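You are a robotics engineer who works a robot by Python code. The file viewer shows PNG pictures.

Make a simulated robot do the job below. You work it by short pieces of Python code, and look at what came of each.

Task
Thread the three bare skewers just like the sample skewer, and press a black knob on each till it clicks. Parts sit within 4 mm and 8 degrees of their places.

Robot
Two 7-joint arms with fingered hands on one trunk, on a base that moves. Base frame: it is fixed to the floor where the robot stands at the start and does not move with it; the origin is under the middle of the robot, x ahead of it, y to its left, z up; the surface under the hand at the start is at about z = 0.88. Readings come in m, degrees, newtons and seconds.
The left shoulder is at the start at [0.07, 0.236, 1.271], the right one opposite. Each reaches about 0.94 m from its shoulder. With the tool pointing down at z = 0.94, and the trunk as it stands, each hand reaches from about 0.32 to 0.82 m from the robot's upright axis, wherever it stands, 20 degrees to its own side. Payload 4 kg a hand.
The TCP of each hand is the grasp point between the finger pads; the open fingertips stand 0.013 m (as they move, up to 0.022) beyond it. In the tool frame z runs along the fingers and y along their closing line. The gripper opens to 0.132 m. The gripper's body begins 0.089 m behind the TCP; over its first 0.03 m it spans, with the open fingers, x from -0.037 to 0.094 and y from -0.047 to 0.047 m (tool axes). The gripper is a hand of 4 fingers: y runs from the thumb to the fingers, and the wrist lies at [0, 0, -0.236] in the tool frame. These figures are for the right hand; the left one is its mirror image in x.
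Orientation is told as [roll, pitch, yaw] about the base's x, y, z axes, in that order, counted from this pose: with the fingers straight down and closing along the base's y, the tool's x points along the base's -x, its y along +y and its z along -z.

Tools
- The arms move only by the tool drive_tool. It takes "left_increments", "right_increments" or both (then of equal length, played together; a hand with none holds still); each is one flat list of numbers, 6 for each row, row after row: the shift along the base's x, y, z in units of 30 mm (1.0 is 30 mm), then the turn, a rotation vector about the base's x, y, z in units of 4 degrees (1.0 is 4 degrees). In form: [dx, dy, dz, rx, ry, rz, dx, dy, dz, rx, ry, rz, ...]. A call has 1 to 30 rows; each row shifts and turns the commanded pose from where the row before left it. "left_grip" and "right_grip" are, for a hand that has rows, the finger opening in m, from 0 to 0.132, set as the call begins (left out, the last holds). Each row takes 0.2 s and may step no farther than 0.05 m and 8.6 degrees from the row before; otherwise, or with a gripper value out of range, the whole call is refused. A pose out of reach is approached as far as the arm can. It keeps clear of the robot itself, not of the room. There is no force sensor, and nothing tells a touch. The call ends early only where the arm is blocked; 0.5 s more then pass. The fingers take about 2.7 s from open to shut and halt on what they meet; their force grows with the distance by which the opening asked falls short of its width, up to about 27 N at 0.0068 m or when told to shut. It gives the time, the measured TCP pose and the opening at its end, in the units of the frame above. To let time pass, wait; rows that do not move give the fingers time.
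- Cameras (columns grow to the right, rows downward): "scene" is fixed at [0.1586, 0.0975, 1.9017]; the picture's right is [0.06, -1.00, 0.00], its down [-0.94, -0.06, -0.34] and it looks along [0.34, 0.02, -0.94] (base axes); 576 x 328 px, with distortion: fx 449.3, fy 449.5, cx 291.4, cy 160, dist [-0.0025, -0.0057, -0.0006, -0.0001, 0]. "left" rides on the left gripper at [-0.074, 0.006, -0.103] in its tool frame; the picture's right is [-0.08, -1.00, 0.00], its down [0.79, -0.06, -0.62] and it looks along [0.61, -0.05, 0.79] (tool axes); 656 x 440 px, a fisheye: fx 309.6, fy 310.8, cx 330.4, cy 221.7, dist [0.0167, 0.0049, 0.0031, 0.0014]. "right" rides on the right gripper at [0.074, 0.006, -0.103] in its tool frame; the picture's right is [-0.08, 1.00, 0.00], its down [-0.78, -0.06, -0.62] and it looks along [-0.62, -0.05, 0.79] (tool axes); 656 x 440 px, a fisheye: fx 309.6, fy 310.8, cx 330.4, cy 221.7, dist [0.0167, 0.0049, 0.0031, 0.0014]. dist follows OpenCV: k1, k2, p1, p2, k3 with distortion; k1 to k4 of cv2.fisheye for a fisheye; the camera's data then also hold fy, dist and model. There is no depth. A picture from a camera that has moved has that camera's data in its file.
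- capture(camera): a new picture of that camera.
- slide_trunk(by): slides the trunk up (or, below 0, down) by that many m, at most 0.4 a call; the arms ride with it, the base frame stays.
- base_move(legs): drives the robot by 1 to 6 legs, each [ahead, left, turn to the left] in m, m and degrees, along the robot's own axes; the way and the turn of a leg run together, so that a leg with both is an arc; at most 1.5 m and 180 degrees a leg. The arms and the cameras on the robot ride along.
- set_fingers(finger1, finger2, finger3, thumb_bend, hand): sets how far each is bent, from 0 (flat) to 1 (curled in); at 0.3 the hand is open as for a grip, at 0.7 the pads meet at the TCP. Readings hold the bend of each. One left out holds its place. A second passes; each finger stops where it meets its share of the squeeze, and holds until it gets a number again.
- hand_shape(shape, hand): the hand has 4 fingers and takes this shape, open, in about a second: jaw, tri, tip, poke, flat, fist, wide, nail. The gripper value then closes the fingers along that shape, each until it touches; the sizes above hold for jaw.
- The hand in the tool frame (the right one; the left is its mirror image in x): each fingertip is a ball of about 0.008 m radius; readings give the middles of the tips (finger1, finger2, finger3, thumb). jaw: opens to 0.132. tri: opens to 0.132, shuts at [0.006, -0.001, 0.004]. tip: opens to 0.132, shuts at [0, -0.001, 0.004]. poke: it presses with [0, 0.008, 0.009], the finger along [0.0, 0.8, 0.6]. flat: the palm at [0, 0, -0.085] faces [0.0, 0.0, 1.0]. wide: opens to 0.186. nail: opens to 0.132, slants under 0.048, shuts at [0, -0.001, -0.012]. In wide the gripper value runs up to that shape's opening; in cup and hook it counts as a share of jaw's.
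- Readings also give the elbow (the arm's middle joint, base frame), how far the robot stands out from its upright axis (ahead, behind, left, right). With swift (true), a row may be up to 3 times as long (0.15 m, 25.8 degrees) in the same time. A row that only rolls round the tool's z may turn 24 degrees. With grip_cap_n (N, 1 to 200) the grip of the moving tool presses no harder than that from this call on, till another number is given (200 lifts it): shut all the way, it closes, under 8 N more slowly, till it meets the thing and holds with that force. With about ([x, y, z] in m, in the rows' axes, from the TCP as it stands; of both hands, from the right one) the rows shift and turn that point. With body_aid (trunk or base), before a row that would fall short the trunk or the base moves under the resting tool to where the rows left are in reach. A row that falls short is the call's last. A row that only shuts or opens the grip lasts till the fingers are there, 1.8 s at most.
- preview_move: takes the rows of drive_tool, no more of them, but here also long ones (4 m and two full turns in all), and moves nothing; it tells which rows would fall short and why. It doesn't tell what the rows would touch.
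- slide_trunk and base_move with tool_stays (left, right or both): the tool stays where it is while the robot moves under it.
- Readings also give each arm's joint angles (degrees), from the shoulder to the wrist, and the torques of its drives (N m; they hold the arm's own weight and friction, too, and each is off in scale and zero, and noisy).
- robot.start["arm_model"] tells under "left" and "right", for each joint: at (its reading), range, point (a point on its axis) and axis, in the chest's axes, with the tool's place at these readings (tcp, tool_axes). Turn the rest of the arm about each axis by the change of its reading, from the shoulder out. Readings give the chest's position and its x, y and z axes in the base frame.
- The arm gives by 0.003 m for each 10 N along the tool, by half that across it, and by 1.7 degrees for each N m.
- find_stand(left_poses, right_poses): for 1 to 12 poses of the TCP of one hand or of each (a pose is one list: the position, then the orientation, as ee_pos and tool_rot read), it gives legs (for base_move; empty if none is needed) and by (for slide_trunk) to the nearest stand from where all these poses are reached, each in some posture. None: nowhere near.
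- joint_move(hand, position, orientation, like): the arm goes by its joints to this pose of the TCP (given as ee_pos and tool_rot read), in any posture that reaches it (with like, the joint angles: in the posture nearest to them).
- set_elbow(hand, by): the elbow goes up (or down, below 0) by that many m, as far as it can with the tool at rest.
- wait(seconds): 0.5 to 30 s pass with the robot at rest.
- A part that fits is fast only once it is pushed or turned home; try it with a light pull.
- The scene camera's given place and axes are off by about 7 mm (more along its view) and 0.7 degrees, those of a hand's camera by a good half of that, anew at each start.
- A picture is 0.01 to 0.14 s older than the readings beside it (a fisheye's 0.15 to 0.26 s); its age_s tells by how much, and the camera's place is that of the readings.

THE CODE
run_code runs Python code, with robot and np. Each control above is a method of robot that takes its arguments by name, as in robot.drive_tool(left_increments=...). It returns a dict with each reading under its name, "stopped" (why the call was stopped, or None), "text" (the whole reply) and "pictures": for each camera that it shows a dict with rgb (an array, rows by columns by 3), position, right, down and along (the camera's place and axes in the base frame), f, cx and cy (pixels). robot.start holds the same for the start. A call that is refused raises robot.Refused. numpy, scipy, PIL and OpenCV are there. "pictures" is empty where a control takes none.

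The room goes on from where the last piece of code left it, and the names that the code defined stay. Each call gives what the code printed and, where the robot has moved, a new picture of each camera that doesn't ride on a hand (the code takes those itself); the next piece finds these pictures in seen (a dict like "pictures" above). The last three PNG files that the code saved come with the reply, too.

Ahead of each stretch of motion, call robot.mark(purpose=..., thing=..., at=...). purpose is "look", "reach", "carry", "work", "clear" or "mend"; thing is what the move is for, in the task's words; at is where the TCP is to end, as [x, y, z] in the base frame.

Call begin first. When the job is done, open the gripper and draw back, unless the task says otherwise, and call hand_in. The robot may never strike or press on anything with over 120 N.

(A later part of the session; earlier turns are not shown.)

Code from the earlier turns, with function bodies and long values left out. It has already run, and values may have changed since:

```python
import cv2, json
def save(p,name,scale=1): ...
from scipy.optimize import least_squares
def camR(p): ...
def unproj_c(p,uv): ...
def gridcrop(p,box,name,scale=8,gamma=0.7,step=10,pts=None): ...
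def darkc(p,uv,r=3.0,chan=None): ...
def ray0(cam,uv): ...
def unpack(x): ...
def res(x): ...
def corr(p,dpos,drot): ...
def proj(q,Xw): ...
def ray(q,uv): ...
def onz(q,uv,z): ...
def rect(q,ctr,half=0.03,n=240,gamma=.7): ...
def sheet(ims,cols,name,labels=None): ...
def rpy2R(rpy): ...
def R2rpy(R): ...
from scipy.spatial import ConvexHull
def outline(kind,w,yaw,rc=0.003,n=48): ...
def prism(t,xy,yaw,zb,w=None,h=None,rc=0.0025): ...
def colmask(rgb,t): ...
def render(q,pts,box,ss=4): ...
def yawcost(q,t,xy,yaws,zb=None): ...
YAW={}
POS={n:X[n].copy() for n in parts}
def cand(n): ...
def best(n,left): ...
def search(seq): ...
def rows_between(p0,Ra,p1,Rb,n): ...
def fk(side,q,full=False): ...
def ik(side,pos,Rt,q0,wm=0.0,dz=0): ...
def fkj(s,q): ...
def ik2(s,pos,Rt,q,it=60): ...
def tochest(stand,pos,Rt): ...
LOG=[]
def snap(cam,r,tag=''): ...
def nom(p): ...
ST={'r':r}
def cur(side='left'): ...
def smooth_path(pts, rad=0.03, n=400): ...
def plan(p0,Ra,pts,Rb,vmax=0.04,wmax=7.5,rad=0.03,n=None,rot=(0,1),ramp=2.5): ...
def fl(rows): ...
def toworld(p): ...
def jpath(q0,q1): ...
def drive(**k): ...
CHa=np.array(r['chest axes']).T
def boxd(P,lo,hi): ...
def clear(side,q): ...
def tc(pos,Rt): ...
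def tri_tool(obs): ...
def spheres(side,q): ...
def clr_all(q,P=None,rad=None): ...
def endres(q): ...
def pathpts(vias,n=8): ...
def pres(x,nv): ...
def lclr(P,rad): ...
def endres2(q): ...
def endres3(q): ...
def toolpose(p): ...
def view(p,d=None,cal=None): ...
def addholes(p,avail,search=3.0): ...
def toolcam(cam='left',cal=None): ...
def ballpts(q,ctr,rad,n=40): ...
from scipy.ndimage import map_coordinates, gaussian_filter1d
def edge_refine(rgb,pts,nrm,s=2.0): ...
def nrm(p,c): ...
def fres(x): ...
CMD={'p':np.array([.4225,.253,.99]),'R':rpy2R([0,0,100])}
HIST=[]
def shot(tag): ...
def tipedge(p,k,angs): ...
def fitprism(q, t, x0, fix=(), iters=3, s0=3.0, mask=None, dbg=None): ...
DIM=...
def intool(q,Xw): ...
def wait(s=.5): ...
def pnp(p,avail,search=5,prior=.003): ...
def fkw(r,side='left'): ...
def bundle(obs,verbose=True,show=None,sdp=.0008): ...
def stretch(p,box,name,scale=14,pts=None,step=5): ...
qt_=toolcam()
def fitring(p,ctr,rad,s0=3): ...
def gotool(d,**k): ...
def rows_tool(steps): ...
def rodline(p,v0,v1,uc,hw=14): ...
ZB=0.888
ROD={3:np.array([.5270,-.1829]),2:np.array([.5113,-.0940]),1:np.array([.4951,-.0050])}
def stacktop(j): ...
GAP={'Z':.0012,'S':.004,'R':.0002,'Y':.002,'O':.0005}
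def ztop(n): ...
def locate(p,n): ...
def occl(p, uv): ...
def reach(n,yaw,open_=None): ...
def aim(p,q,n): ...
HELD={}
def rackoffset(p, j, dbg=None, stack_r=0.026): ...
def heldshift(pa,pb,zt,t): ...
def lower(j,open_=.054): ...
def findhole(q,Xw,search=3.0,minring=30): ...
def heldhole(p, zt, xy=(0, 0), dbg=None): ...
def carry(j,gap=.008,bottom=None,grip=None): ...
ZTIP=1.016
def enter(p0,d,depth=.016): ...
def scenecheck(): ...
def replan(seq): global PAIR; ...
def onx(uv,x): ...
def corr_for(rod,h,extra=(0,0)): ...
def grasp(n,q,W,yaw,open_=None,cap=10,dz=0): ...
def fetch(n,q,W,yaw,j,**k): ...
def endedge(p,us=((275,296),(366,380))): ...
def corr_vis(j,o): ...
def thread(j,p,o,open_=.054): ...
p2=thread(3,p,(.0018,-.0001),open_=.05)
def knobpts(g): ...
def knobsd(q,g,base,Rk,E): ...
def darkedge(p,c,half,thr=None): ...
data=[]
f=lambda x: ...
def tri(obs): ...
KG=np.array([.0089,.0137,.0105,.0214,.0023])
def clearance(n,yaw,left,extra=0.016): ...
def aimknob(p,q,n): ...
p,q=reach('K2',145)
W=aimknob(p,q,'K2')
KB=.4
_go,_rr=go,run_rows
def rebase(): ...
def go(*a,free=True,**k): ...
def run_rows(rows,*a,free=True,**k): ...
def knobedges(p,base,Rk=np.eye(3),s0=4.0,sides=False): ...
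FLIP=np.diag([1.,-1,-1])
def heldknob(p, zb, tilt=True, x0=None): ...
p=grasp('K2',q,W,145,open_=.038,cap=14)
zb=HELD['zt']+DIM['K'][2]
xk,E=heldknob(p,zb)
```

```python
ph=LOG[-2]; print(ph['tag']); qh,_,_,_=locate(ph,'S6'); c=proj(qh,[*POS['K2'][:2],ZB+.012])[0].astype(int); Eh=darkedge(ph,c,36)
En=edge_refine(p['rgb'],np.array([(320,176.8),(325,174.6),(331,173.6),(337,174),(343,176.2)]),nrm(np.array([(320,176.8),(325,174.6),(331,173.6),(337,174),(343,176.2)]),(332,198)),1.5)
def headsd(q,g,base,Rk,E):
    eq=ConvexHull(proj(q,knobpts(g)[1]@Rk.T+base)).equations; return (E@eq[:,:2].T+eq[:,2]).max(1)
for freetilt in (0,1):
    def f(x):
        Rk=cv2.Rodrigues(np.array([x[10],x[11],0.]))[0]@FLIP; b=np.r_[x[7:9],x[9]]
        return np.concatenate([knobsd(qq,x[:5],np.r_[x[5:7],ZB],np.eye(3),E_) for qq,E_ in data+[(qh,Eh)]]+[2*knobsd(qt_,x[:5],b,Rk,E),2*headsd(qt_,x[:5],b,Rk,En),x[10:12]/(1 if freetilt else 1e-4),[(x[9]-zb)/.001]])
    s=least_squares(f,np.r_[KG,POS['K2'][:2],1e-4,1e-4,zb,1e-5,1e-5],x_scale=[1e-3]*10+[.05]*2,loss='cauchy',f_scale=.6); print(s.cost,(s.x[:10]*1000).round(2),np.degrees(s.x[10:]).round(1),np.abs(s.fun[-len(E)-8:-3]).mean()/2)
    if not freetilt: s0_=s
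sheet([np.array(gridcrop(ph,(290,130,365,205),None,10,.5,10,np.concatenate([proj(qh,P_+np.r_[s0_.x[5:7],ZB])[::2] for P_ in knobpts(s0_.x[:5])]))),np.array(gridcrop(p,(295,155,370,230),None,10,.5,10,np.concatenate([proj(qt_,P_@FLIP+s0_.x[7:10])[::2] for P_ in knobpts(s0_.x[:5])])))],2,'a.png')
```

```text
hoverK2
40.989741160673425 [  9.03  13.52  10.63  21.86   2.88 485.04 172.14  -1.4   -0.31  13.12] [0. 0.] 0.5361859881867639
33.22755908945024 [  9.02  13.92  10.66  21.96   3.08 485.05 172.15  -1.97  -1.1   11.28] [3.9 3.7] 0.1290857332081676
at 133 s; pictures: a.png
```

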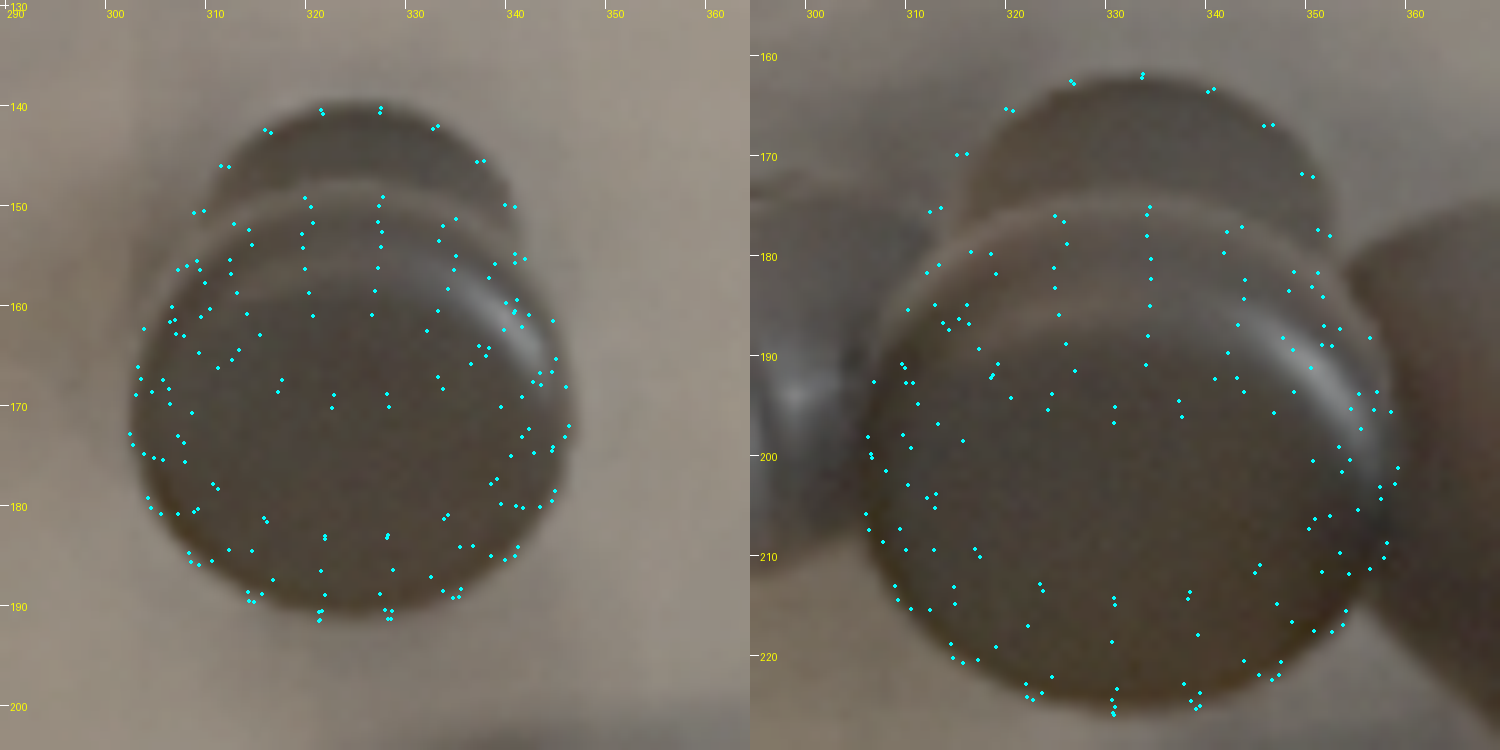

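```python
def knobpts(g):
    rn,hn,rh,H,rc,rb,r1,cb=g; t=np.linspace(0,2*np.pi,48,endpoint=False); cs=np.c_[np.cos(t),np.sin(t)]
    ring=lambda r_,z:np.c_[cs*r_,np.full(48,z)]
    neck=np.r_[ring(rn-cb,0),ring(rn,cb+1e-5),ring(r1,hn+.001)]
    head=np.concatenate([ring(rh-rb+rb*np.cos(a),hn+rb-rb*np.sin(a)+1e-6*a) for a in np.linspace(0,np.pi/2,4)]+[ring(rh-rc+rc*np.cos(a),H-rc+rc*np.sin(a)) for a in np.linspace(0,np.pi/2,5)])
    return neck,head
pts_=np.array([(314,150.2),(319,148),(325,147.3),(331,148),(336,150)]); Ehn=edge_refine(ph['rgb'],pts_,nrm(pts_,(325,170)),1.5)
def f(x):
    return np.concatenate([knobsd(qq,x[:8],np.r_[x[8+2*i:10+2*i],ZB],np.eye(3),E_) for i,(qq,E_) in enumerate(data+[(qh,Eh)])]+[2*headsd(qh,x[:8],np.r_[x[16:18],ZB],np.eye(3),Ehn),(x[8:18].reshape(5,2)-x[8:18].reshape(5,2).mean(0)).ravel()/.0003])
x0=np.r_[.0088,.0135,.0107,.0218,.0028,.001,.0088,.0005,np.tile(POS['K2'][:2],5)]
s=least_squares(f,x0,x_scale=1e-3,loss='cauchy',f_scale=.4,bounds=(np.r_[[.0001]*8,[-1]*10],np.ones(18))); KG=s.x[:8].copy(); print((KG*1000).round(2),np.median(np.abs(s.fun)))
def fitheld(p,E,En,x0,zprior=None,tprior=.15):
    pose=lambda x:(x[:3],cv2.Rodrigues(np.array([x[3],x[4],0.]))[0]@FLIP)
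    f=lambda y:np.r_[knobsd(qt_,KG,*pose(y),E)/.2,headsd(qt_,KG,*pose(y),En)/.3 if En is not None else [],y[3:]/tprior,[(y[2]-zprior[0])/zprior[1]] if zprior else []]
    s=least_squares(f,x0,x_scale=[1e-3]*3+[.05]*2,loss='soft_l1'); sd=np.sqrt(np.diag(np.linalg.inv(s.jac.T@s.jac)))
    print('mouth',(s.x[:3]*1000).round(1),'tilt',np.degrees(s.x[3:]).round(1),'sd',(sd[:3]*1000).round(1),np.degrees(sd[3:]).round(1),'cost',round(s.cost,1)); return s.x
xk=fitheld(p,E,En,[-.001,-.001,.014,1e-3,1e-3])
for z in (.011,.013,.015,.017): fitheld(p,E,En,xk,(z,1e-5))
```

```text
[ 8.76  4.82 10.67 21.71  2.48 11.63  8.71  0.1 ] 0.11928989888743047
mouth [-1.1 -1.2 13.9] tilt [ 3.9 -0.7] sd [0.1 0.1 0.3] [0.3 0.6] cost 11.4
mouth [-2.2 -1.1 11. ] tilt [3.8 4.4] sd [0.  0.1 0. ] [0.3 0.2] cost 32.2
mouth [-1.4 -1.2 13. ] tilt [3.9 0.9] sd [0.  0.1 0. ] [0.3 0.3] cost 14.8
mouth [-0.6 -1.3 15. ] tilt [ 4.  -2.7] sd [0.1 0.1 0. ] [0.3 0.3] cost 18.2
mouth [ 0.  -1.4 17. ] tilt [ 4.  -7.5] sd [0.1 0.1 0. ] [0.4 0.5] cost 48.7
at 133 s; pictures: none, as the robot has not moved
```

```python
def knobpose(x): return x[:3],cv2.Rodrigues(np.array([x[3],x[4],0.]))[0]@FLIP
def measure_knob(p,x0,zprior=None,tprior=.15):
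    x=np.array(x0,float)
    for s0 in (4,2):
        E=knobedges(p,*knobpose(x),s0); x=fitheld(p,E,None,x,zprior,tprior)
    return x,E
def carry_knob(j,xk,gap=.008):
    c=CMD['p']; Rb=rpy2R([0,0,100])@cv2.Rodrigues(np.array([xk[3],xk[4]*.5,0.]))[0].T
    tcp=np.r_[ROD[j],ZTIP+gap]-Rb@xk[:3]; zc=1.062
    robot.mark(purpose='carry',thing='black knob',at=[float(v) for v in tcp])
    pts=[[c[0],c[1],.975],[.487,.055,zc],[tcp[0],tcp[1],zc],tcp]
    L=[np.linalg.norm(np.array(b)-np.array(a)) for a,b in zip([c]+pts[:-1],pts)]; f0=.5*L[0]/sum(L); f1=(L[0]+L[1]+.3*L[2])/sum(L)
    r=go(pts,Rb=Rb,vmax=.04,rad=[.04,.07,.02],rot=(f0,f1),ramp=3.5,pad=3)
    p=shot('over'+HELD['n']); q=view(p); return p,q
pgK=p; Eg=E
p,q=carry_knob(3,xk)
xk2,E=measure_knob(p,xk,(xk[2],.0007)); ro=rackoffset(p,3); ee_=endedge(p); print(ro,ee_)
def mouth_world(q,xk): return q['t']+q['Rt']@xk[:3]
print('mouth',mouth_world(q,xk2),'axis',q['Rt']@knobpose(xk2)[1][:,2])
gridcrop(p,(250,80,420,250),'a.png',7,.5,10,np.r_[E,proj(q,[[*ROD[3],z] for z in (stacktop(3),1.0,1.005)])])
```

```text
t=137.3 n=19 ee=[0.5288, -0.1841, 1.0379] err=[ 1.4 -1.  -0. ] rot=[-0.  -0.1  0.2] w=0.0156 q=[95.0, -1.0, -112.5, 69.5, -69.5, 16.0, 6.2]
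mouth [-1.  -1.2 13.7] tilt [ 3.4 -0.8] sd [0.2 0.1 0.7] [0.5 1.4] cost 55.4
mouth [-0.9 -1.3 13.8] tilt [ 3.5 -0.6] sd [0.2 0.1 0.7] [0.4 1.4] cost 22.2
[(-0.48, 34), None, (0.58, 40)] (np.float64(-0.66), np.float64(-0.42))
mouth [ 0.5287 -0.1835  1.0244] axis [ 0.0057 -0.004   1.    ]
at 137 s; pictures: scene, a.png
```

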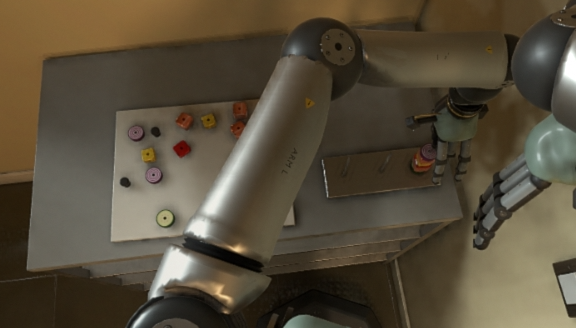

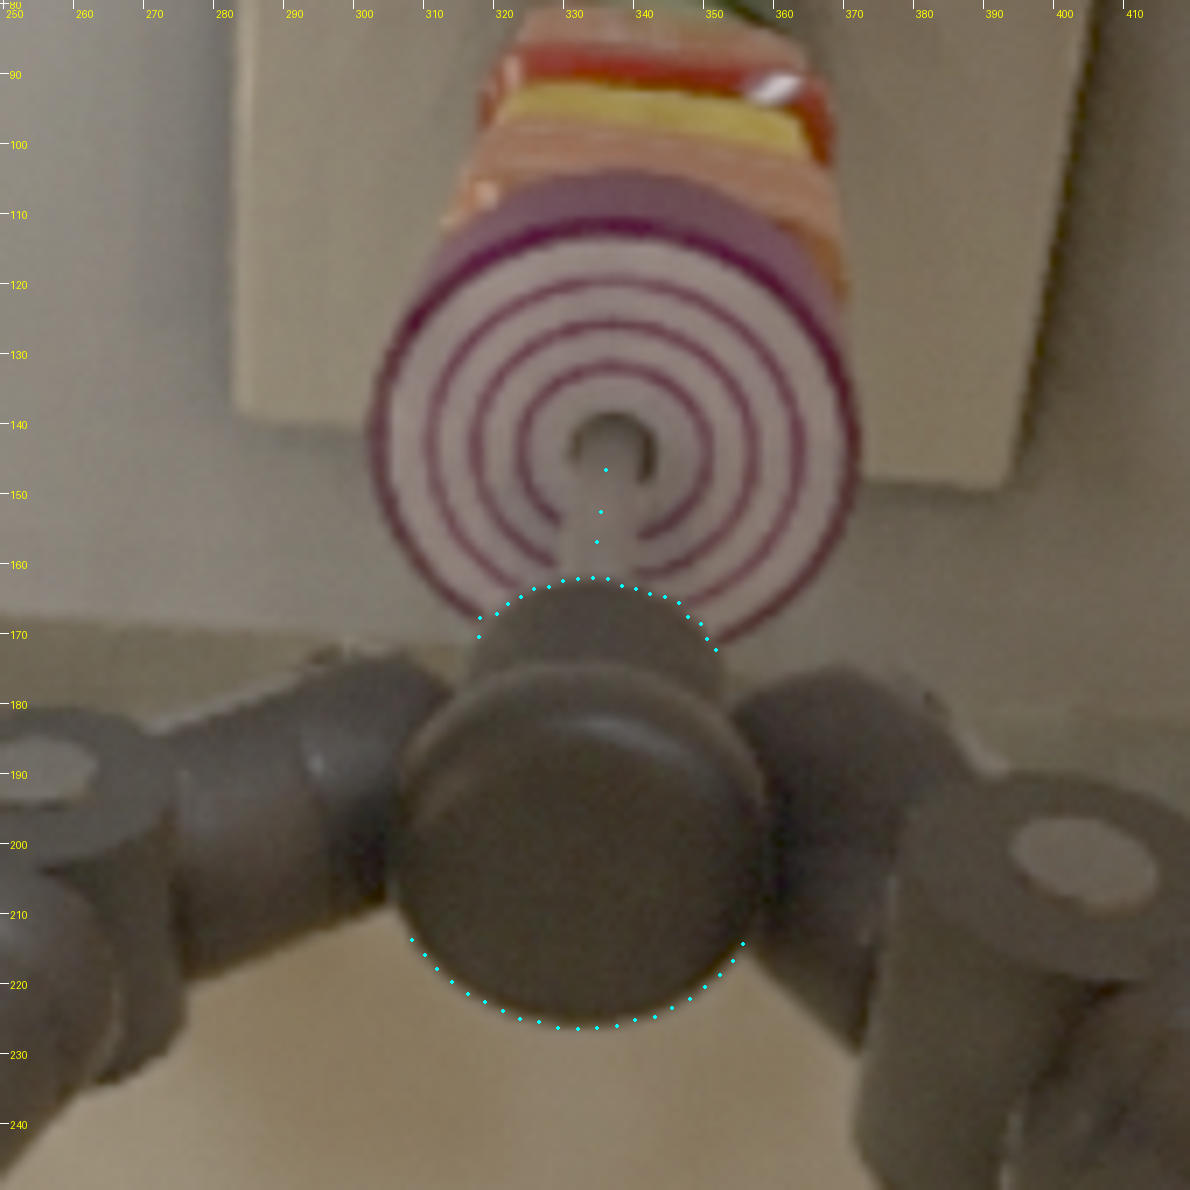

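```python
def ringpts(q,c,rad,sel=None,n=48,s0=2.0):
    # centre line of a dark onion ring
    t=np.linspace(0,2*np.pi,n,endpoint=False); P_=proj(q,c+np.c_[rad*np.cos(t),rad*np.sin(t),0*t]); n_=nrm(P_,proj(q,c)[0]); g=q['rgb'][...,1].astype(float); out=[]; ts=np.arange(-s0,s0+.01,.1)
    for a,b in zip(P_,n_):
        if sel is not None and not sel(a): continue
        pr=gaussian_filter1d(map_coordinates(g,[a[1]+ts*b[1],a[0]+ts*b[0]],order=3),4,mode='nearest'); k=pr.argmin()
        if 0<k<len(ts)-1: out.append(a+b*ts[k])
    return np.array(out)
def fitonion(q,c,rad,sel=None,freez=True):
    c=np.array(c,float)
    for it in range(3):
        E=ringpts(q,c,rad,sel,s0=2.6 if it==0 else 1.8)
        def f(x):
            z=x[2] if freez else c[2]; R_=rad if freez else x[2]; D=unproj_c(q,E)@q['R'].T; Wd=q['c']+D*((z-q['c'][2])/D[:,2])[:,None]; return (np.linalg.norm(Wd[:,:2]-x[:2],axis=1)-R_)/.0001
        s=least_squares(f,[c[0],c[1],c[2] if freez else rad],x_scale=1e-3,loss='soft_l1')
        if freez: c=s.x.copy()
        else: c[:2]=s.x[:2]; rad=s.x[2]
    return c,rad,np.median(np.abs(s.fun)).round(2),len(E)
for tag,n,av in (('hoverO2','O2',['O2','R2','S1','S3','Y1','Z1']),('hoverS4','O3',['O3','R2','S1','S4','Y2','Z1','Z3']),('hoverS5','O2',['O2','S4','S5','Z1','Z3'])):
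    x=[x for x in LOG if x['tag']==tag][0]; qq=view(x,pnp(x,av,6,prior=.0015)[0]); print(tag,fitonion(qq,np.r_[POS[n][:2],ZB+.012],.0138,freez=False))
```

```text
hoverO2 (array([0.5187, 0.319 , 0.9   ]), np.float64(0.013926928772538134), np.float64(0.47), 48)
hoverS4 (array([0.4668, 0.441 , 0.9   ]), np.float64(0.013926989328247557), np.float64(0.03), 48)
hoverS5 (array([0.5186, 0.319 , 0.9   ]), np.float64(0.013938624300212848), np.float64(0.04), 48)
at 137 s; pictures: none, as the robot has not moved
```

```python
RO=.01393
c,_,e,k=fitonion(q,onz(q,(337,144.3),.9935),RO,sel=lambda a:a[1]<160 or abs(a[0]-335)>19); print('now',c,e,k,'mouth',mouth_world(q,xk2))
q2=view(p2); c2,_,e,k=fitonion(q2,onz(q2,(332.6,202.5),.9935),RO,sel=lambda a:a[1]<205 or abs(a[0]-332)>10); print('release',c2,e,k)
stretch(p2,(315,185,350,245),'a.png',14,proj(q2,[c2+[0,0,z] for z in (0,.01,.02,.022,.024)]))
x=[x for x in LOG if x['tag']=='overO2'][0]; qq=dict(qt_); qq['rgb']=x['rgb']; print('held onion',fitonion(qq,np.array([.0018,-.0014,.0024]),RO))
```

```text
now [ 0.5278 -0.1803  0.9932] 0.02 36 mouth [ 0.5287 -0.1835  1.0244]
release [ 0.5265 -0.1816  0.9931] 0.39 43
held onion (array([ 0.0017, -0.0014,  0.0021]), 0.01393, np.float64(0.44), 48)
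at 137 s; pictures: a.png
```

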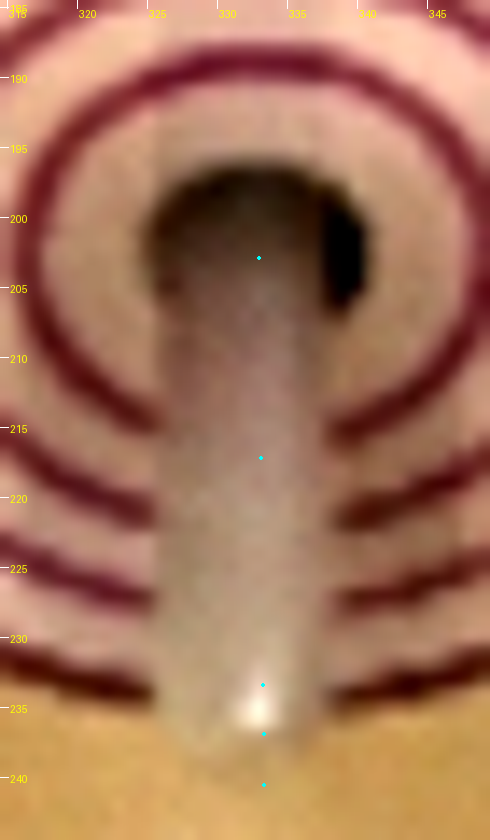

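```python
ROD[3]=np.array([.5274,-.1811])
def knob_offset(p,xk,c0,rel=(-.0005,0)):
    q=view(p); c,_,e,k=fitonion(q,c0,RO,sel=lambda a:np.hypot(a[0]-334,(a[1]-185)*.85)>23 and not(abs(a[0]-334)<8 and a[1]>proj(q,c0)[0][1]) and not(a[1]>170))
    m=mouth_world(q,xk); o=c[:2]+rel-m[:2]; print('onion',c,e,k,'mouth',m,'rod-mouth',(o*1000).round(1),'mouth above onion',round((m[2]-c[2])*1000,1)); return o,c,m
r=run_rows(np.array([[-.0004,.0010,-.0012,0,0,0],[-.0005,.0012,-.0016,0,0,0],[-.0003,.0007,-.0012,0,0,0],[0]*6,[0]*6])/.03,free=False)
p=shot('lowK'); xk3,E=measure_knob(p,xk2,(xk[2],.0007)); o,c,m=knob_offset(p,xk3,c); q=view(p)
gridcrop(p,(280,100,390,240),'a.png',7,.5,10,np.r_[E,proj(q,[[*(c[:2]+[-.0005,0]),z] for z in (c[2],1.0,1.005)])])
```

```text
t=138.3 n=5 ee=[0.5266, -0.1811, 1.0345] err=[-0.2 -0.5  0.6] rot=[-0.1 -0.2  0.2] w=0.0156 tq=[21.54, -0.24, 10.23, -1.03, 0.17, 0.27, 0.04]
mouth [-0.9 -1.3 13.9] tilt [ 3.5 -0.4] sd [0.2 0.1 0.7] [0.3 1.3] cost 15.6
mouth [-0.9 -1.3 13.9] tilt [ 3.5 -0.5] sd [0.2 0.1 0.7] [0.3 1.3] cost 16.2
onion [ 0.5268 -0.1813  0.9932] 0.26 34 mouth [ 0.5266 -0.181   1.0205] rod-mouth [-0.2 -0.4] mouth above onion 27.2
at 138 s; pictures: scene, a.png
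```

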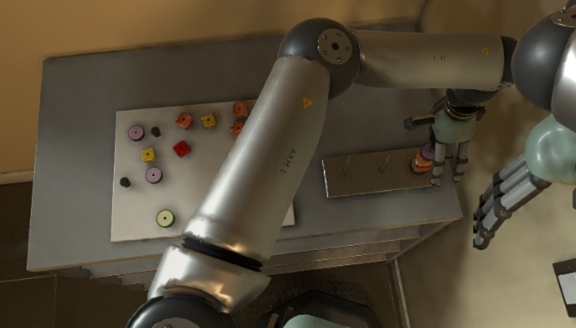

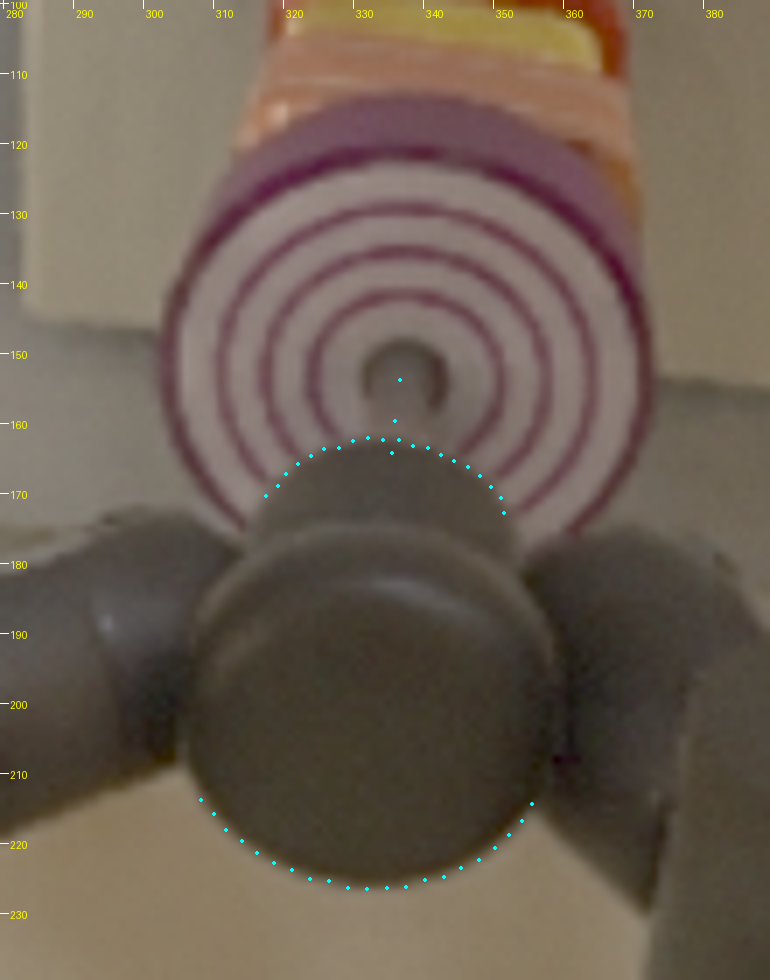

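```python
def vrows(steps): return np.array([[*s,0,0,0] for s in steps],float)/.03
robot.mark(purpose='work',thing='black knob',at=[.5266,-.1811,1.016])
r=run_rows(vrows([[-.0001,-.0002,-.002],[0,0,-.003],[0,0,-.003],[0,0,-.003],[0,0,0],[0,0,0]]),free=False)
def knobstate(tag,xk_,c0,zsd=.002):
    p=shot(tag); x,E=measure_knob(p,xk_,(xk_[2],zsd)); o,c,m=knob_offset(p,x,c0); return p,x,c,m,E
p,xk4,c,m,E=knobstate('inK',xk3,c)
gridcrop(p,(280,100,390,240),'a.png',7,.5,10,E)
```

```text
t=139.6 n=6 ee=[0.5263, -0.1801, 1.027] err=[-0.4  0.7  4.1] rot=[-0.1 -0.3  0.2] w=0.0163 tq=[19.11, -1.14, 8.41, -0.36, 0.48, -0.06, -0.01]
mouth [-0.3 -1.  13.4] tilt [4.1 2. ] sd [0.5 0.1 1.3] [0.3 2.4] cost 50.7
mouth [-0.2 -1.  13.4] tilt [3.9 2.5] sd [0.5 0.1 1.3] [0.3 2.4] cost 26.6
onion [ 0.5269 -0.1814  0.9927] 0.07 29 mouth [ 0.5263 -0.1804  1.0134] rod-mouth [ 0.1 -1.1] mouth above onion 20.7
at 140 s; pictures: scene, a.png
```

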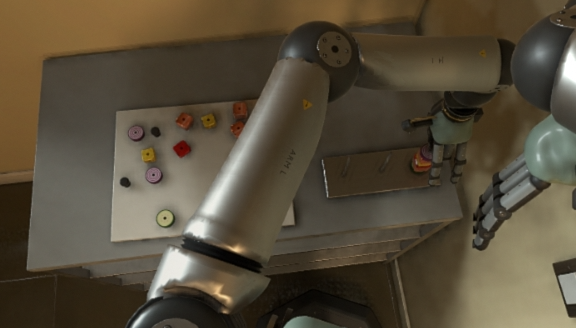

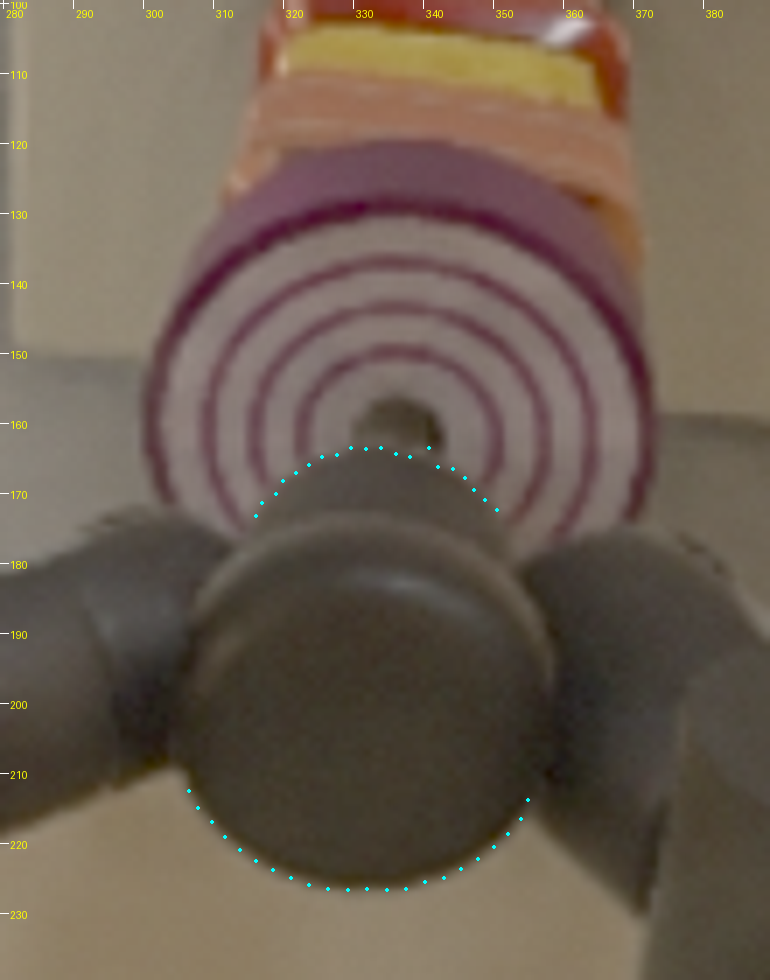

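```python
r=run_rows(vrows([[0,-.0007,0],[0,-.0006,-.001],[0,0,-.0015],[0,0,-.0015],[0,0,0],[0,0,0]]),free=False)
p,xk5,c,m,E=knobstate('inK2',xk4,c); print(r['left_fingertips'])
gridcrop(p,(280,100,390,240),'a.png',7,.5,10,E)
```

```text
t=140.9 n=6 ee=[0.5278, -0.1834, 1.0247] err=[ 1.1 -1.3  5.8] rot=[-0.1 -0.3  0.3] w=0.0166 tq=[15.77, -1.65, 6.81, 1.15, 0.87, -0.03, 0.07]
mouth [-2.  -0.1 10.8] tilt [ 2.7 -1.7] sd [0.5 0.1 1.4] [0.3 3.1] cost 27.3
mouth [-1.6 -0.1 11.9] tilt [ 2.7 -4.6] sd [0.2 0.1 0.8] [0.3 2.1] cost 10.3
onion [ 0.527  -0.182   0.9929] 0.25 30 mouth [ 0.5265 -0.1815  1.0132] rod-mouth [ 0.  -0.6] mouth above onion 20.3
[[-0.0228, 0.0778, 0.0039], [-0.0004, 0.0135, 0.0036], [0.0225, 0.078, 0.0045], [0.0, -0.0141, 0.0024]]
at 141 s; pictures: scene, a.png
```

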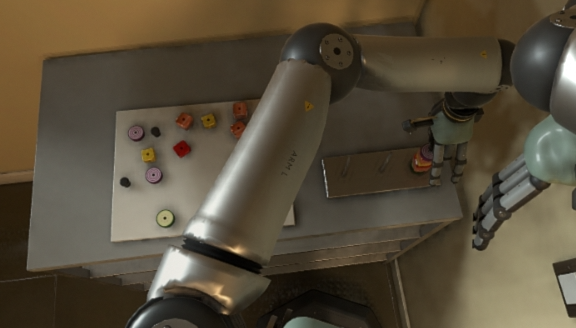

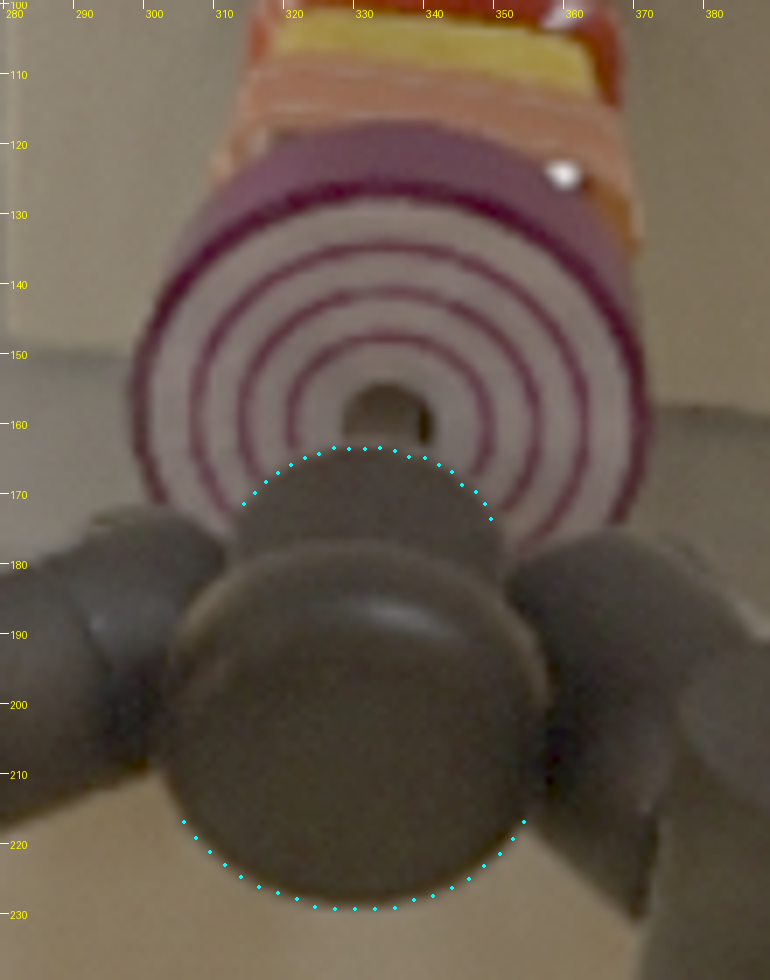

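```python
def force(r,r0):
    _,_,J,_=fkj('left',np.array(r['left_joint angles'])); d=np.array(r['left_joint torques'])-np.array(r0['left_joint torques']); sd=np.array([.7,.9,.5,.4,.15,.12,.1])
    return -CHa@np.linalg.lstsq(J[:3].T/sd[:,None],d/sd,rcond=None)[0]
rfree=HIST[-3][3]; print(force(HIST[-2][3],rfree),force(HIST[-1][3],rfree))
r=run_rows(vrows([[0,0,.0025],[0,.0003,.002],[0,.0007,0],[0,.0007,0],[0,0,0],[0,0,0]]),free=False); print(force(r,rfree))
pprev=p
p,xk6,c,m,E=knobstate('inK3',xk5,c)
sheet([np.array(gridcrop(x,(290,120,380,240),None,6,.5,10)) for x in (LOG[-3],pprev,p)],3,'a.png')
```

```text
[-0.7979  1.0591  7.0978] [-0.0647  2.3942 14.8622]
t=142.2 n=6 ee=[0.5263, -0.1809, 1.0259] err=[-0.4 -0.5  2.5] rot=[-0.  -0.3  0.2] w=0.0143 tq=[18.49, -0.17, 7.63, 0.18, 0.22, 0.31, 0.04]
[0.5929 0.0823 7.7136]
mouth [-1.3 -0.8 11.1] tilt [1.7 5.3] sd [0.8 0.1 1.9] [0.4 3.1] cost 68.4
mouth [-1.3 -0.9 11.3] tilt [1.6 5.3] sd [0.7 0.1 1.6] [0.4 2.6] cost 41.8
onion [ 0.5265 -0.1809  0.993 ] 0.07 29 mouth [ 0.5261 -0.1793  1.0151] rod-mouth [-0.1 -1.7] mouth above onion 22.2
at 142 s; pictures: scene, a.png
```

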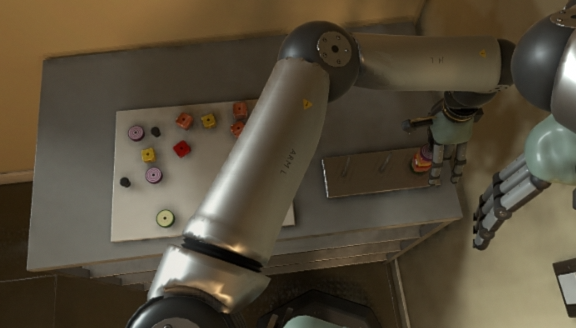

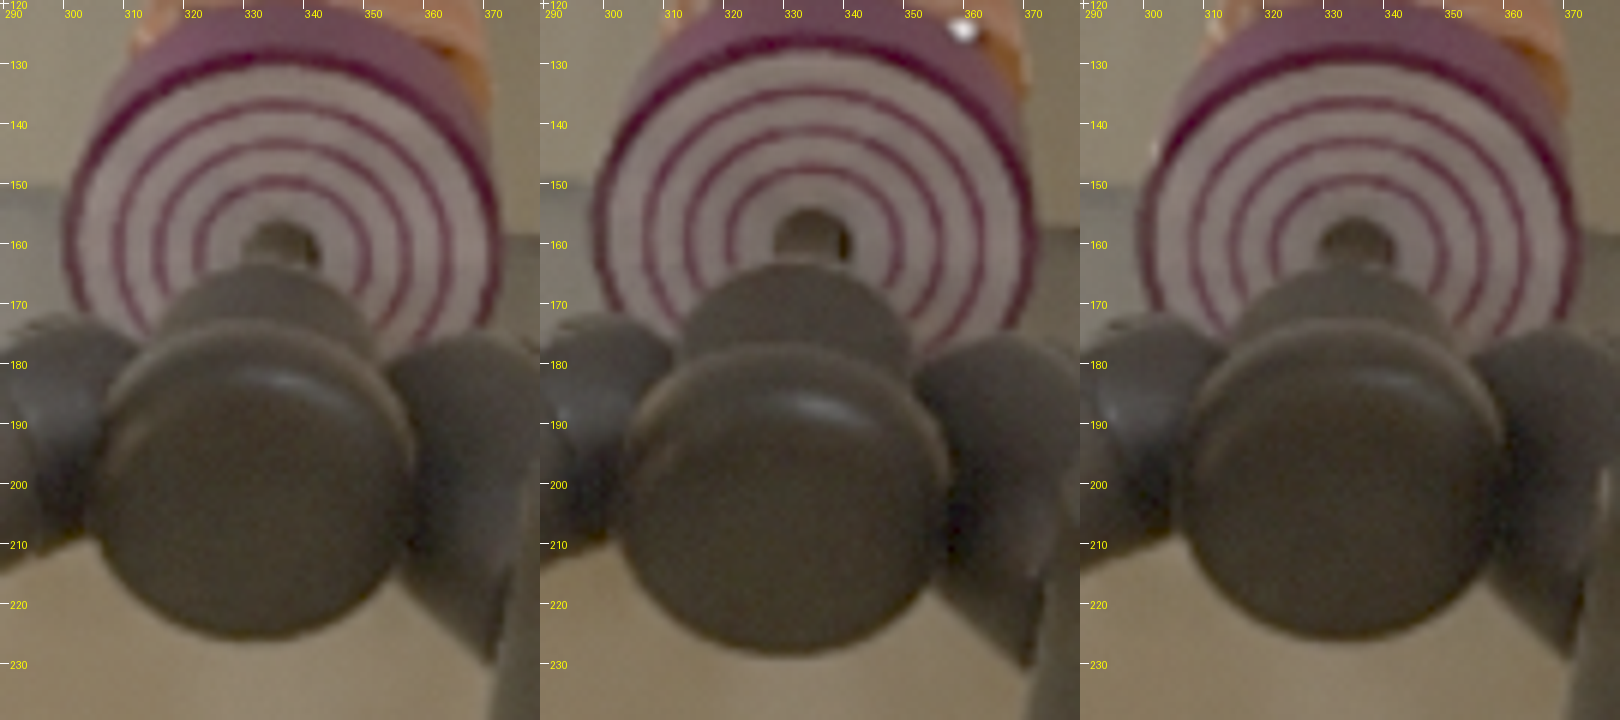

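```python
robot.mark(purpose='mend',thing='black knob',at=[.5264,-.1815,1.033])
r=run_rows(vrows([[0,0,.003],[0,0,.004],[0,0,.003],[0,0,0],[0,0,0]]),free=False); print(force(r,rfree),r['left_fingertips'])
def measure_knob(p,x0,zprior=None,tprior=.15,dbg=None):
    x=np.array(x0,float)
    for s0 in (4,2):
        b,Rk=knobpose(x); E=knobedges(p,b,Rk,s0)
        uv=proj(qt_,knobpts(KG)[1]@Rk.T+b); h=uv[ConvexHull(uv).vertices]; top=h[h[:,1]<h[:,1].mean()]; top=top[top[:,0].argsort()]; us=uv[:,0].mean()+np.arange(-11,11.1,3.5)
        pts=np.c_[us,np.interp(us,top[:,0],top[:,1])]; En=edge_refine(p['rgb'],pts,nrm(pts,uv.mean(0)),min(s0,2.5))
        x=fitheld(p,E,En,x,zprior,tprior)
    return x,np.r_[E,En]
p,xk7,c,m,E=knobstate('freeK',xk6,c,.004)
gridcrop(p,(280,100,390,240),'a.png',7,.5,10,E)
for x in LOG:
    if x['tag'] in ('gripK2','overK2','lowK','inK','inK2','inK3'): print(x['tag']); measure_knob(x,xk if x['tag']!='inK2' else xk5,(.0135,.004))
```

```text
t=143.3 n=5 ee=[0.5266, -0.181, 1.0343] err=[-0.1 -0.6  0.9] rot=[ 0.1 -0.1  0.2] w=0.0143 tq=[21.0, -0.94, 9.43, -0.99, 0.26, 0.24, 0.02]
[-0.1038  0.2685  2.0098] [[-0.0234, 0.076, 0.0035], [0.0004, 0.0138, 0.0045], [0.0225, 0.078, 0.0045], [0.0001, -0.0151, 0.0029]]
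mouth [-1.5 -0.6 12.5] tilt [2.1 1.5] sd [0.1 0.1 0.3] [0.3 0.5] cost 29.9
mouth [-1.4 -0.6 12.5] tilt [1.9 1.9] sd [0.1 0.1 0.2] [0.3 0.4] cost 18.2
onion [ 0.5281 -0.1813  0.9938] 0.17 33 mouth [ 0.5266 -0.1793  1.0221] rod-mouth [ 1. -2.] mouth above onion 28.3
gripK2
mouth [-1.1 -1.2 13.9] tilt [ 3.9 -0.9] sd [0.1 0.1 0.2] [0.3 0.4] cost 11.6
mouth [-1.1 -1.2 13.9] tilt [ 3.9 -0.9] sd [0.1 0.1 0.2] [0.3 0.4] cost 12.0
overK2
mouth [-1.1 -1.2 13.7] tilt [ 3.4 -0.8] sd [0.1 0.1 0.3] [0.5 0.5] cost 60.5
mouth [-1.  -1.3 13.7] tilt [ 3.5 -0.4] sd [0.1 0.1 0.3] [0.4 0.5] cost 27.2
lowK
mouth [-0.9 -1.2 13.8] tilt [ 3.4 -0.4] sd [0.1 0.1 0.3] [0.3 0.5] cost 17.2
mouth [-0.9 -1.3 13.8] tilt [ 3.5 -0.4] sd [0.1 0.1 0.3] [0.3 0.5] cost 20.9
inK
mouth [-1.  -0.9 11.9] tilt [3.7 4.2] sd [0.1 0.1 0.3] [0.4 0.5] cost 113.8
mouth [-0.8 -0.9 11.9] tilt [3.8 4.9] sd [0.2 0.1 0.4] [0.3 0.6] cost 35.9
inK2
mouth [-1.7 -0.2 11.7] tilt [ 3.2 -4.2] sd [0.1 0.1 0.2] [0.3 0.4] cost 25.8
mouth [-1.8 -0.2 11.7] tilt [ 3.  -4.2] sd [0.1 0.1 0.2] [0.3 0.4] cost 19.3
inK3
mouth [-1.1 -0.8 11.6] tilt [1.3 5. ] sd [0.2 0.1 0.4] [0.3 0.6] cost 138.3
mouth [-1.4 -0.9 10.9] tilt [1.6 6. ] sd [0.2 0.1 0.3] [0.3 0.6] cost 47.6
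at 143 s; pictures: scene, a.png
```

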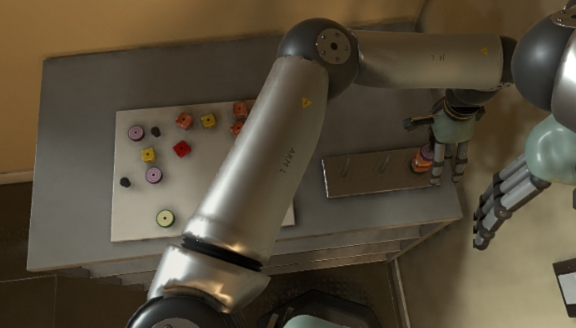

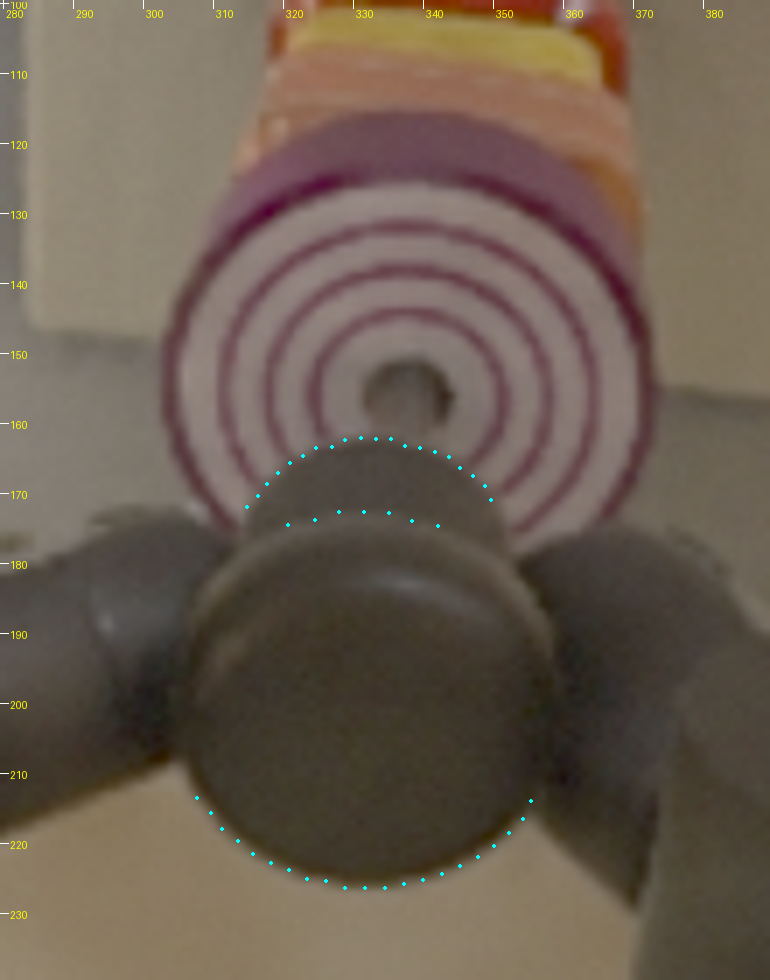

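```python
r=run_rows(vrows([[.0004,-.0009,-.001],[.0005,-.0012,-.001],[.0001,-.0004,-.0005],[0,0,0],[0,0,0]]),free=False); rfree=r
p,xk8,c,m,E=knobstate('lowK2',xk7,c,.002)
```

```text
t=144.5 n=5 ee=[0.5263, -0.1839, 1.0317] err=[-1.4 -1.   0.8] rot=[ 0.1 -0.1  0.2] w=0.0143 tq=[21.58, -0.66, 10.15, -0.65, 0.1, 0.3, 0.03]
mouth [-1.5 -0.6 12.3] tilt [1.8 2.3] sd [0.1 0.1 0.3] [0.3 0.5] cost 29.0
mouth [-1.5 -0.6 12.3] tilt [2.3 2.3] sd [0.1 0.1 0.2] [0.3 0.4] cost 15.4
onion [ 0.5267 -0.182   0.9935] 0.06 33 mouth [ 0.5259 -0.182   1.0191] rod-mouth [ 0.3 -0. ] mouth above onion 25.7
at 145 s; pictures: scene
```

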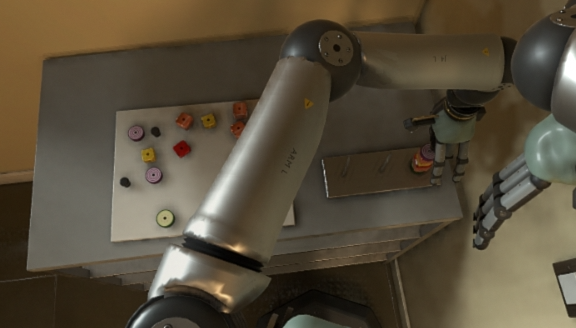

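```python
robot.mark(purpose='work',thing='black knob',at=[.5266,-.184,1.016])
r=run_rows(vrows([[.0003,-.0007,-.002],[0,-.0002,-.002],[0,0,-.0025],[0,0,-.0025],[0,0,0],[0,0,0]]),free=False); print(force(r,rfree))
p,xk9,c,m,E=knobstate('inK4',xk8,c,.002)
gridcrop(p,(280,100,390,240),'a.png',7,.5,10,E)
```

```text
t=145.8 n=6 ee=[0.5267, -0.1835, 1.0235] err=[-1.3  0.3  1.6] rot=[ 0.1 -0.1  0.2] w=0.0144 tq=[21.8, 0.54, 9.71, -0.32, 0.13, 0.03, 0.01]
[-0.8873 -0.0691  0.9441]
mouth [-1.5 -0.4 11.9] tilt [1.7 3.4] sd [0.1 0.1 0.3] [0.3 0.5] cost 61.4
mouth [-1.3 -0.6 12. ] tilt [2.8 3.9] sd [0.1 0.1 0.3] [0.3 0.5] cost 46.4
onion [ 0.5256 -0.1811  0.9933] 0.12 29 mouth [ 0.526  -0.182   1.0106] rod-mouth [-0.9  0.9] mouth above onion 17.3
at 146 s; pictures: scene, a.png
```

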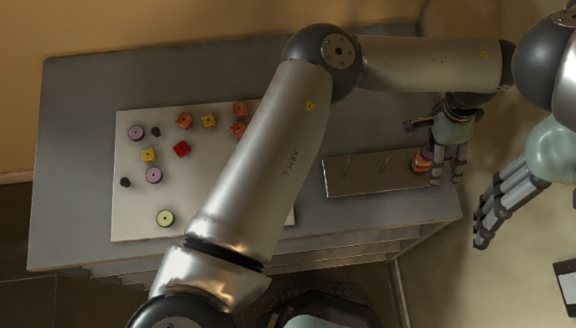

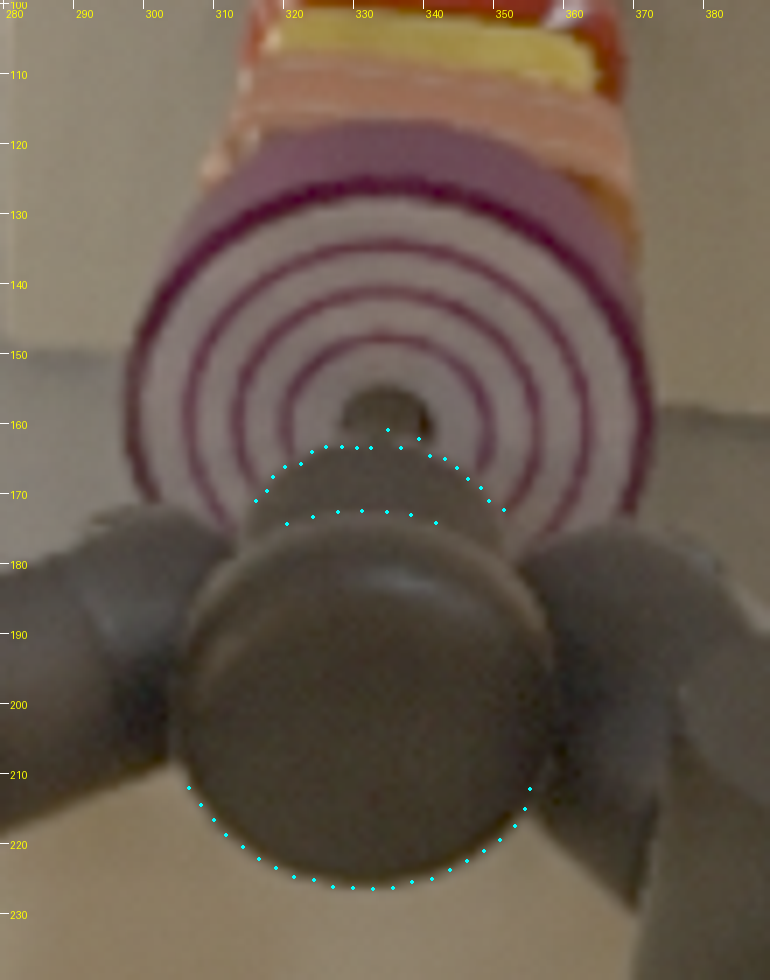

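```python
r=run_rows(vrows([[0,0,-.002],[0,0,-.003],[0,0,-.003],[0,0,-.003],[0,0,-.002],[0,0,0],[0,0,0]]),free=False,cap=24); print(force(r,rfree))
p,xk10,c,m,E=knobstate('pressK',xk9,c,.002)
gridcrop(p,(280,100,390,240),'a.png',7,.5,10,E)
```

```text
t=147.3 n=7 ee=[0.5274, -0.1841, 1.0139] err=[-0.6 -0.3  5. ] rot=[-0.1 -0.3  0.2] w=0.0145 tq=[18.32, 1.71, 6.55, -0.89, 0.29, -0.66, 0.0]
[-3.5052  0.1975 10.8408]
mouth [-4.   0.2  5.5] tilt [3.1 7.8] sd [0.2 0.1 0.4] [0.4 0.7] cost 120.2
mouth [-3.9  0.2  5.9] tilt [3.9 6.3] sd [0.2 0.1 0.6] [0.3 1. ] cost 63.3
onion [ 0.5266 -0.1807  0.9932] 0.42 25 mouth [ 0.5267 -0.1798  1.0086] rod-mouth [-0.6 -0.9] mouth above onion 15.4
at 147 s; pictures: scene, a.png
```

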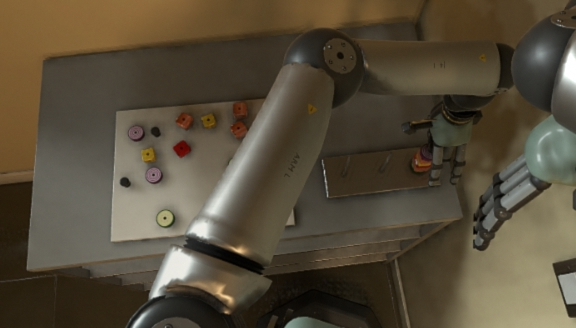

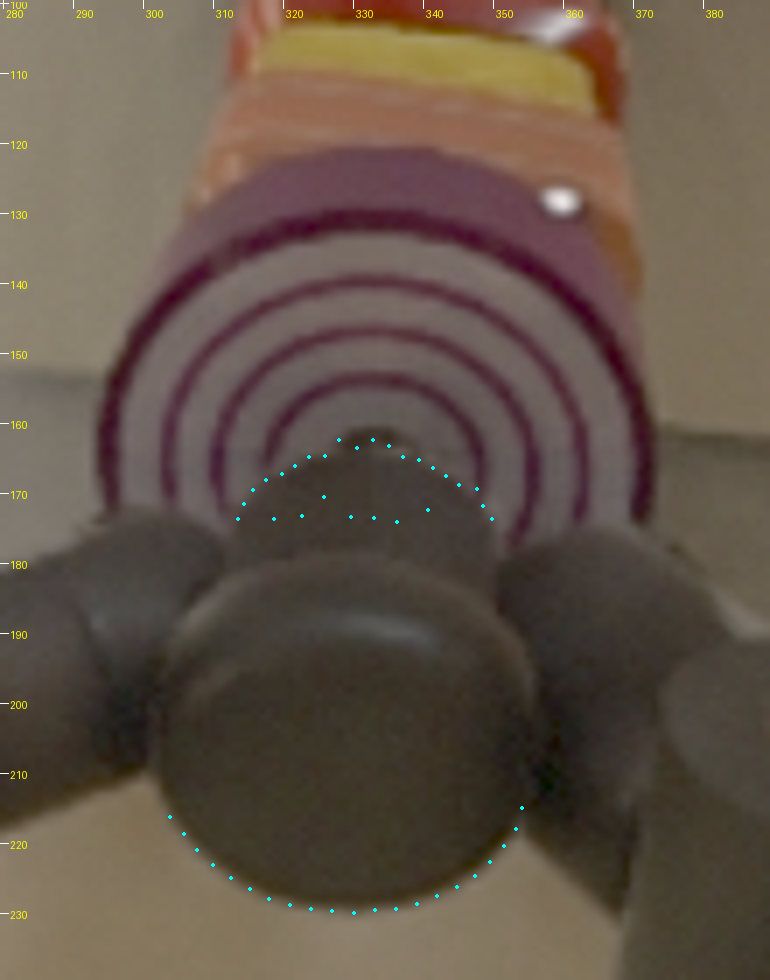

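```python
_fh=fitheld
def fitheld(*a,quiet=True,**k):
    import io,contextlib
    with contextlib.redirect_stdout(io.StringIO()) as s: x=_fh(*a,**k)
    fitheld.msg=s.getvalue().strip(); fitheld.cost=float(fitheld.msg.split()[-1]); return x
def measure_knob2(p,x0,zprior=None):
    res=[]
    for dx,dz,dt in ((0,0,0),(-.0004,-.0005,-.12),(.0004,-.0005,.08),(-.001,-.002,-.06),(0,.002,0)):
        x,E=measure_knob(p,np.array(x0)+[dx,0,dz,0,dt],zprior); res.append((fitheld.cost,x,E,fitheld.msg))
    b=min(res,key=lambda a:a[0]); print(b[3]); return b[1],b[2]
def knobstate(tag,xk_,c0,zsd=.003,p=None):
    p=p or shot(tag); x,E=measure_knob2(p,xk_,(xk_[2],zsd)); o,c,m=knob_offset(p,x,c0); return p,x,c,m,E
p,xk10,c,m,E=knobstate('',xk9,c,p=p); print(view(p)['Rt']@knobpose(xk10)[1][:,2])
gridcrop(p,(280,100,390,240),'a.png',7,.5,10,E)
```

```text
mouth [-1.6 -0.1 12.2] tilt [ 3.9 -7.9] sd [0.1 0.1 0.2] [0.4 0.5] cost 43.2
onion [ 0.5266 -0.1807  0.9932] 0.42 25 mouth [ 0.527  -0.182   1.0023] rod-mouth [-0.9  1.3] mouth above onion 9.1
[ 0.0195 -0.1281  0.9916]
at 147 s; pictures: a.png
```

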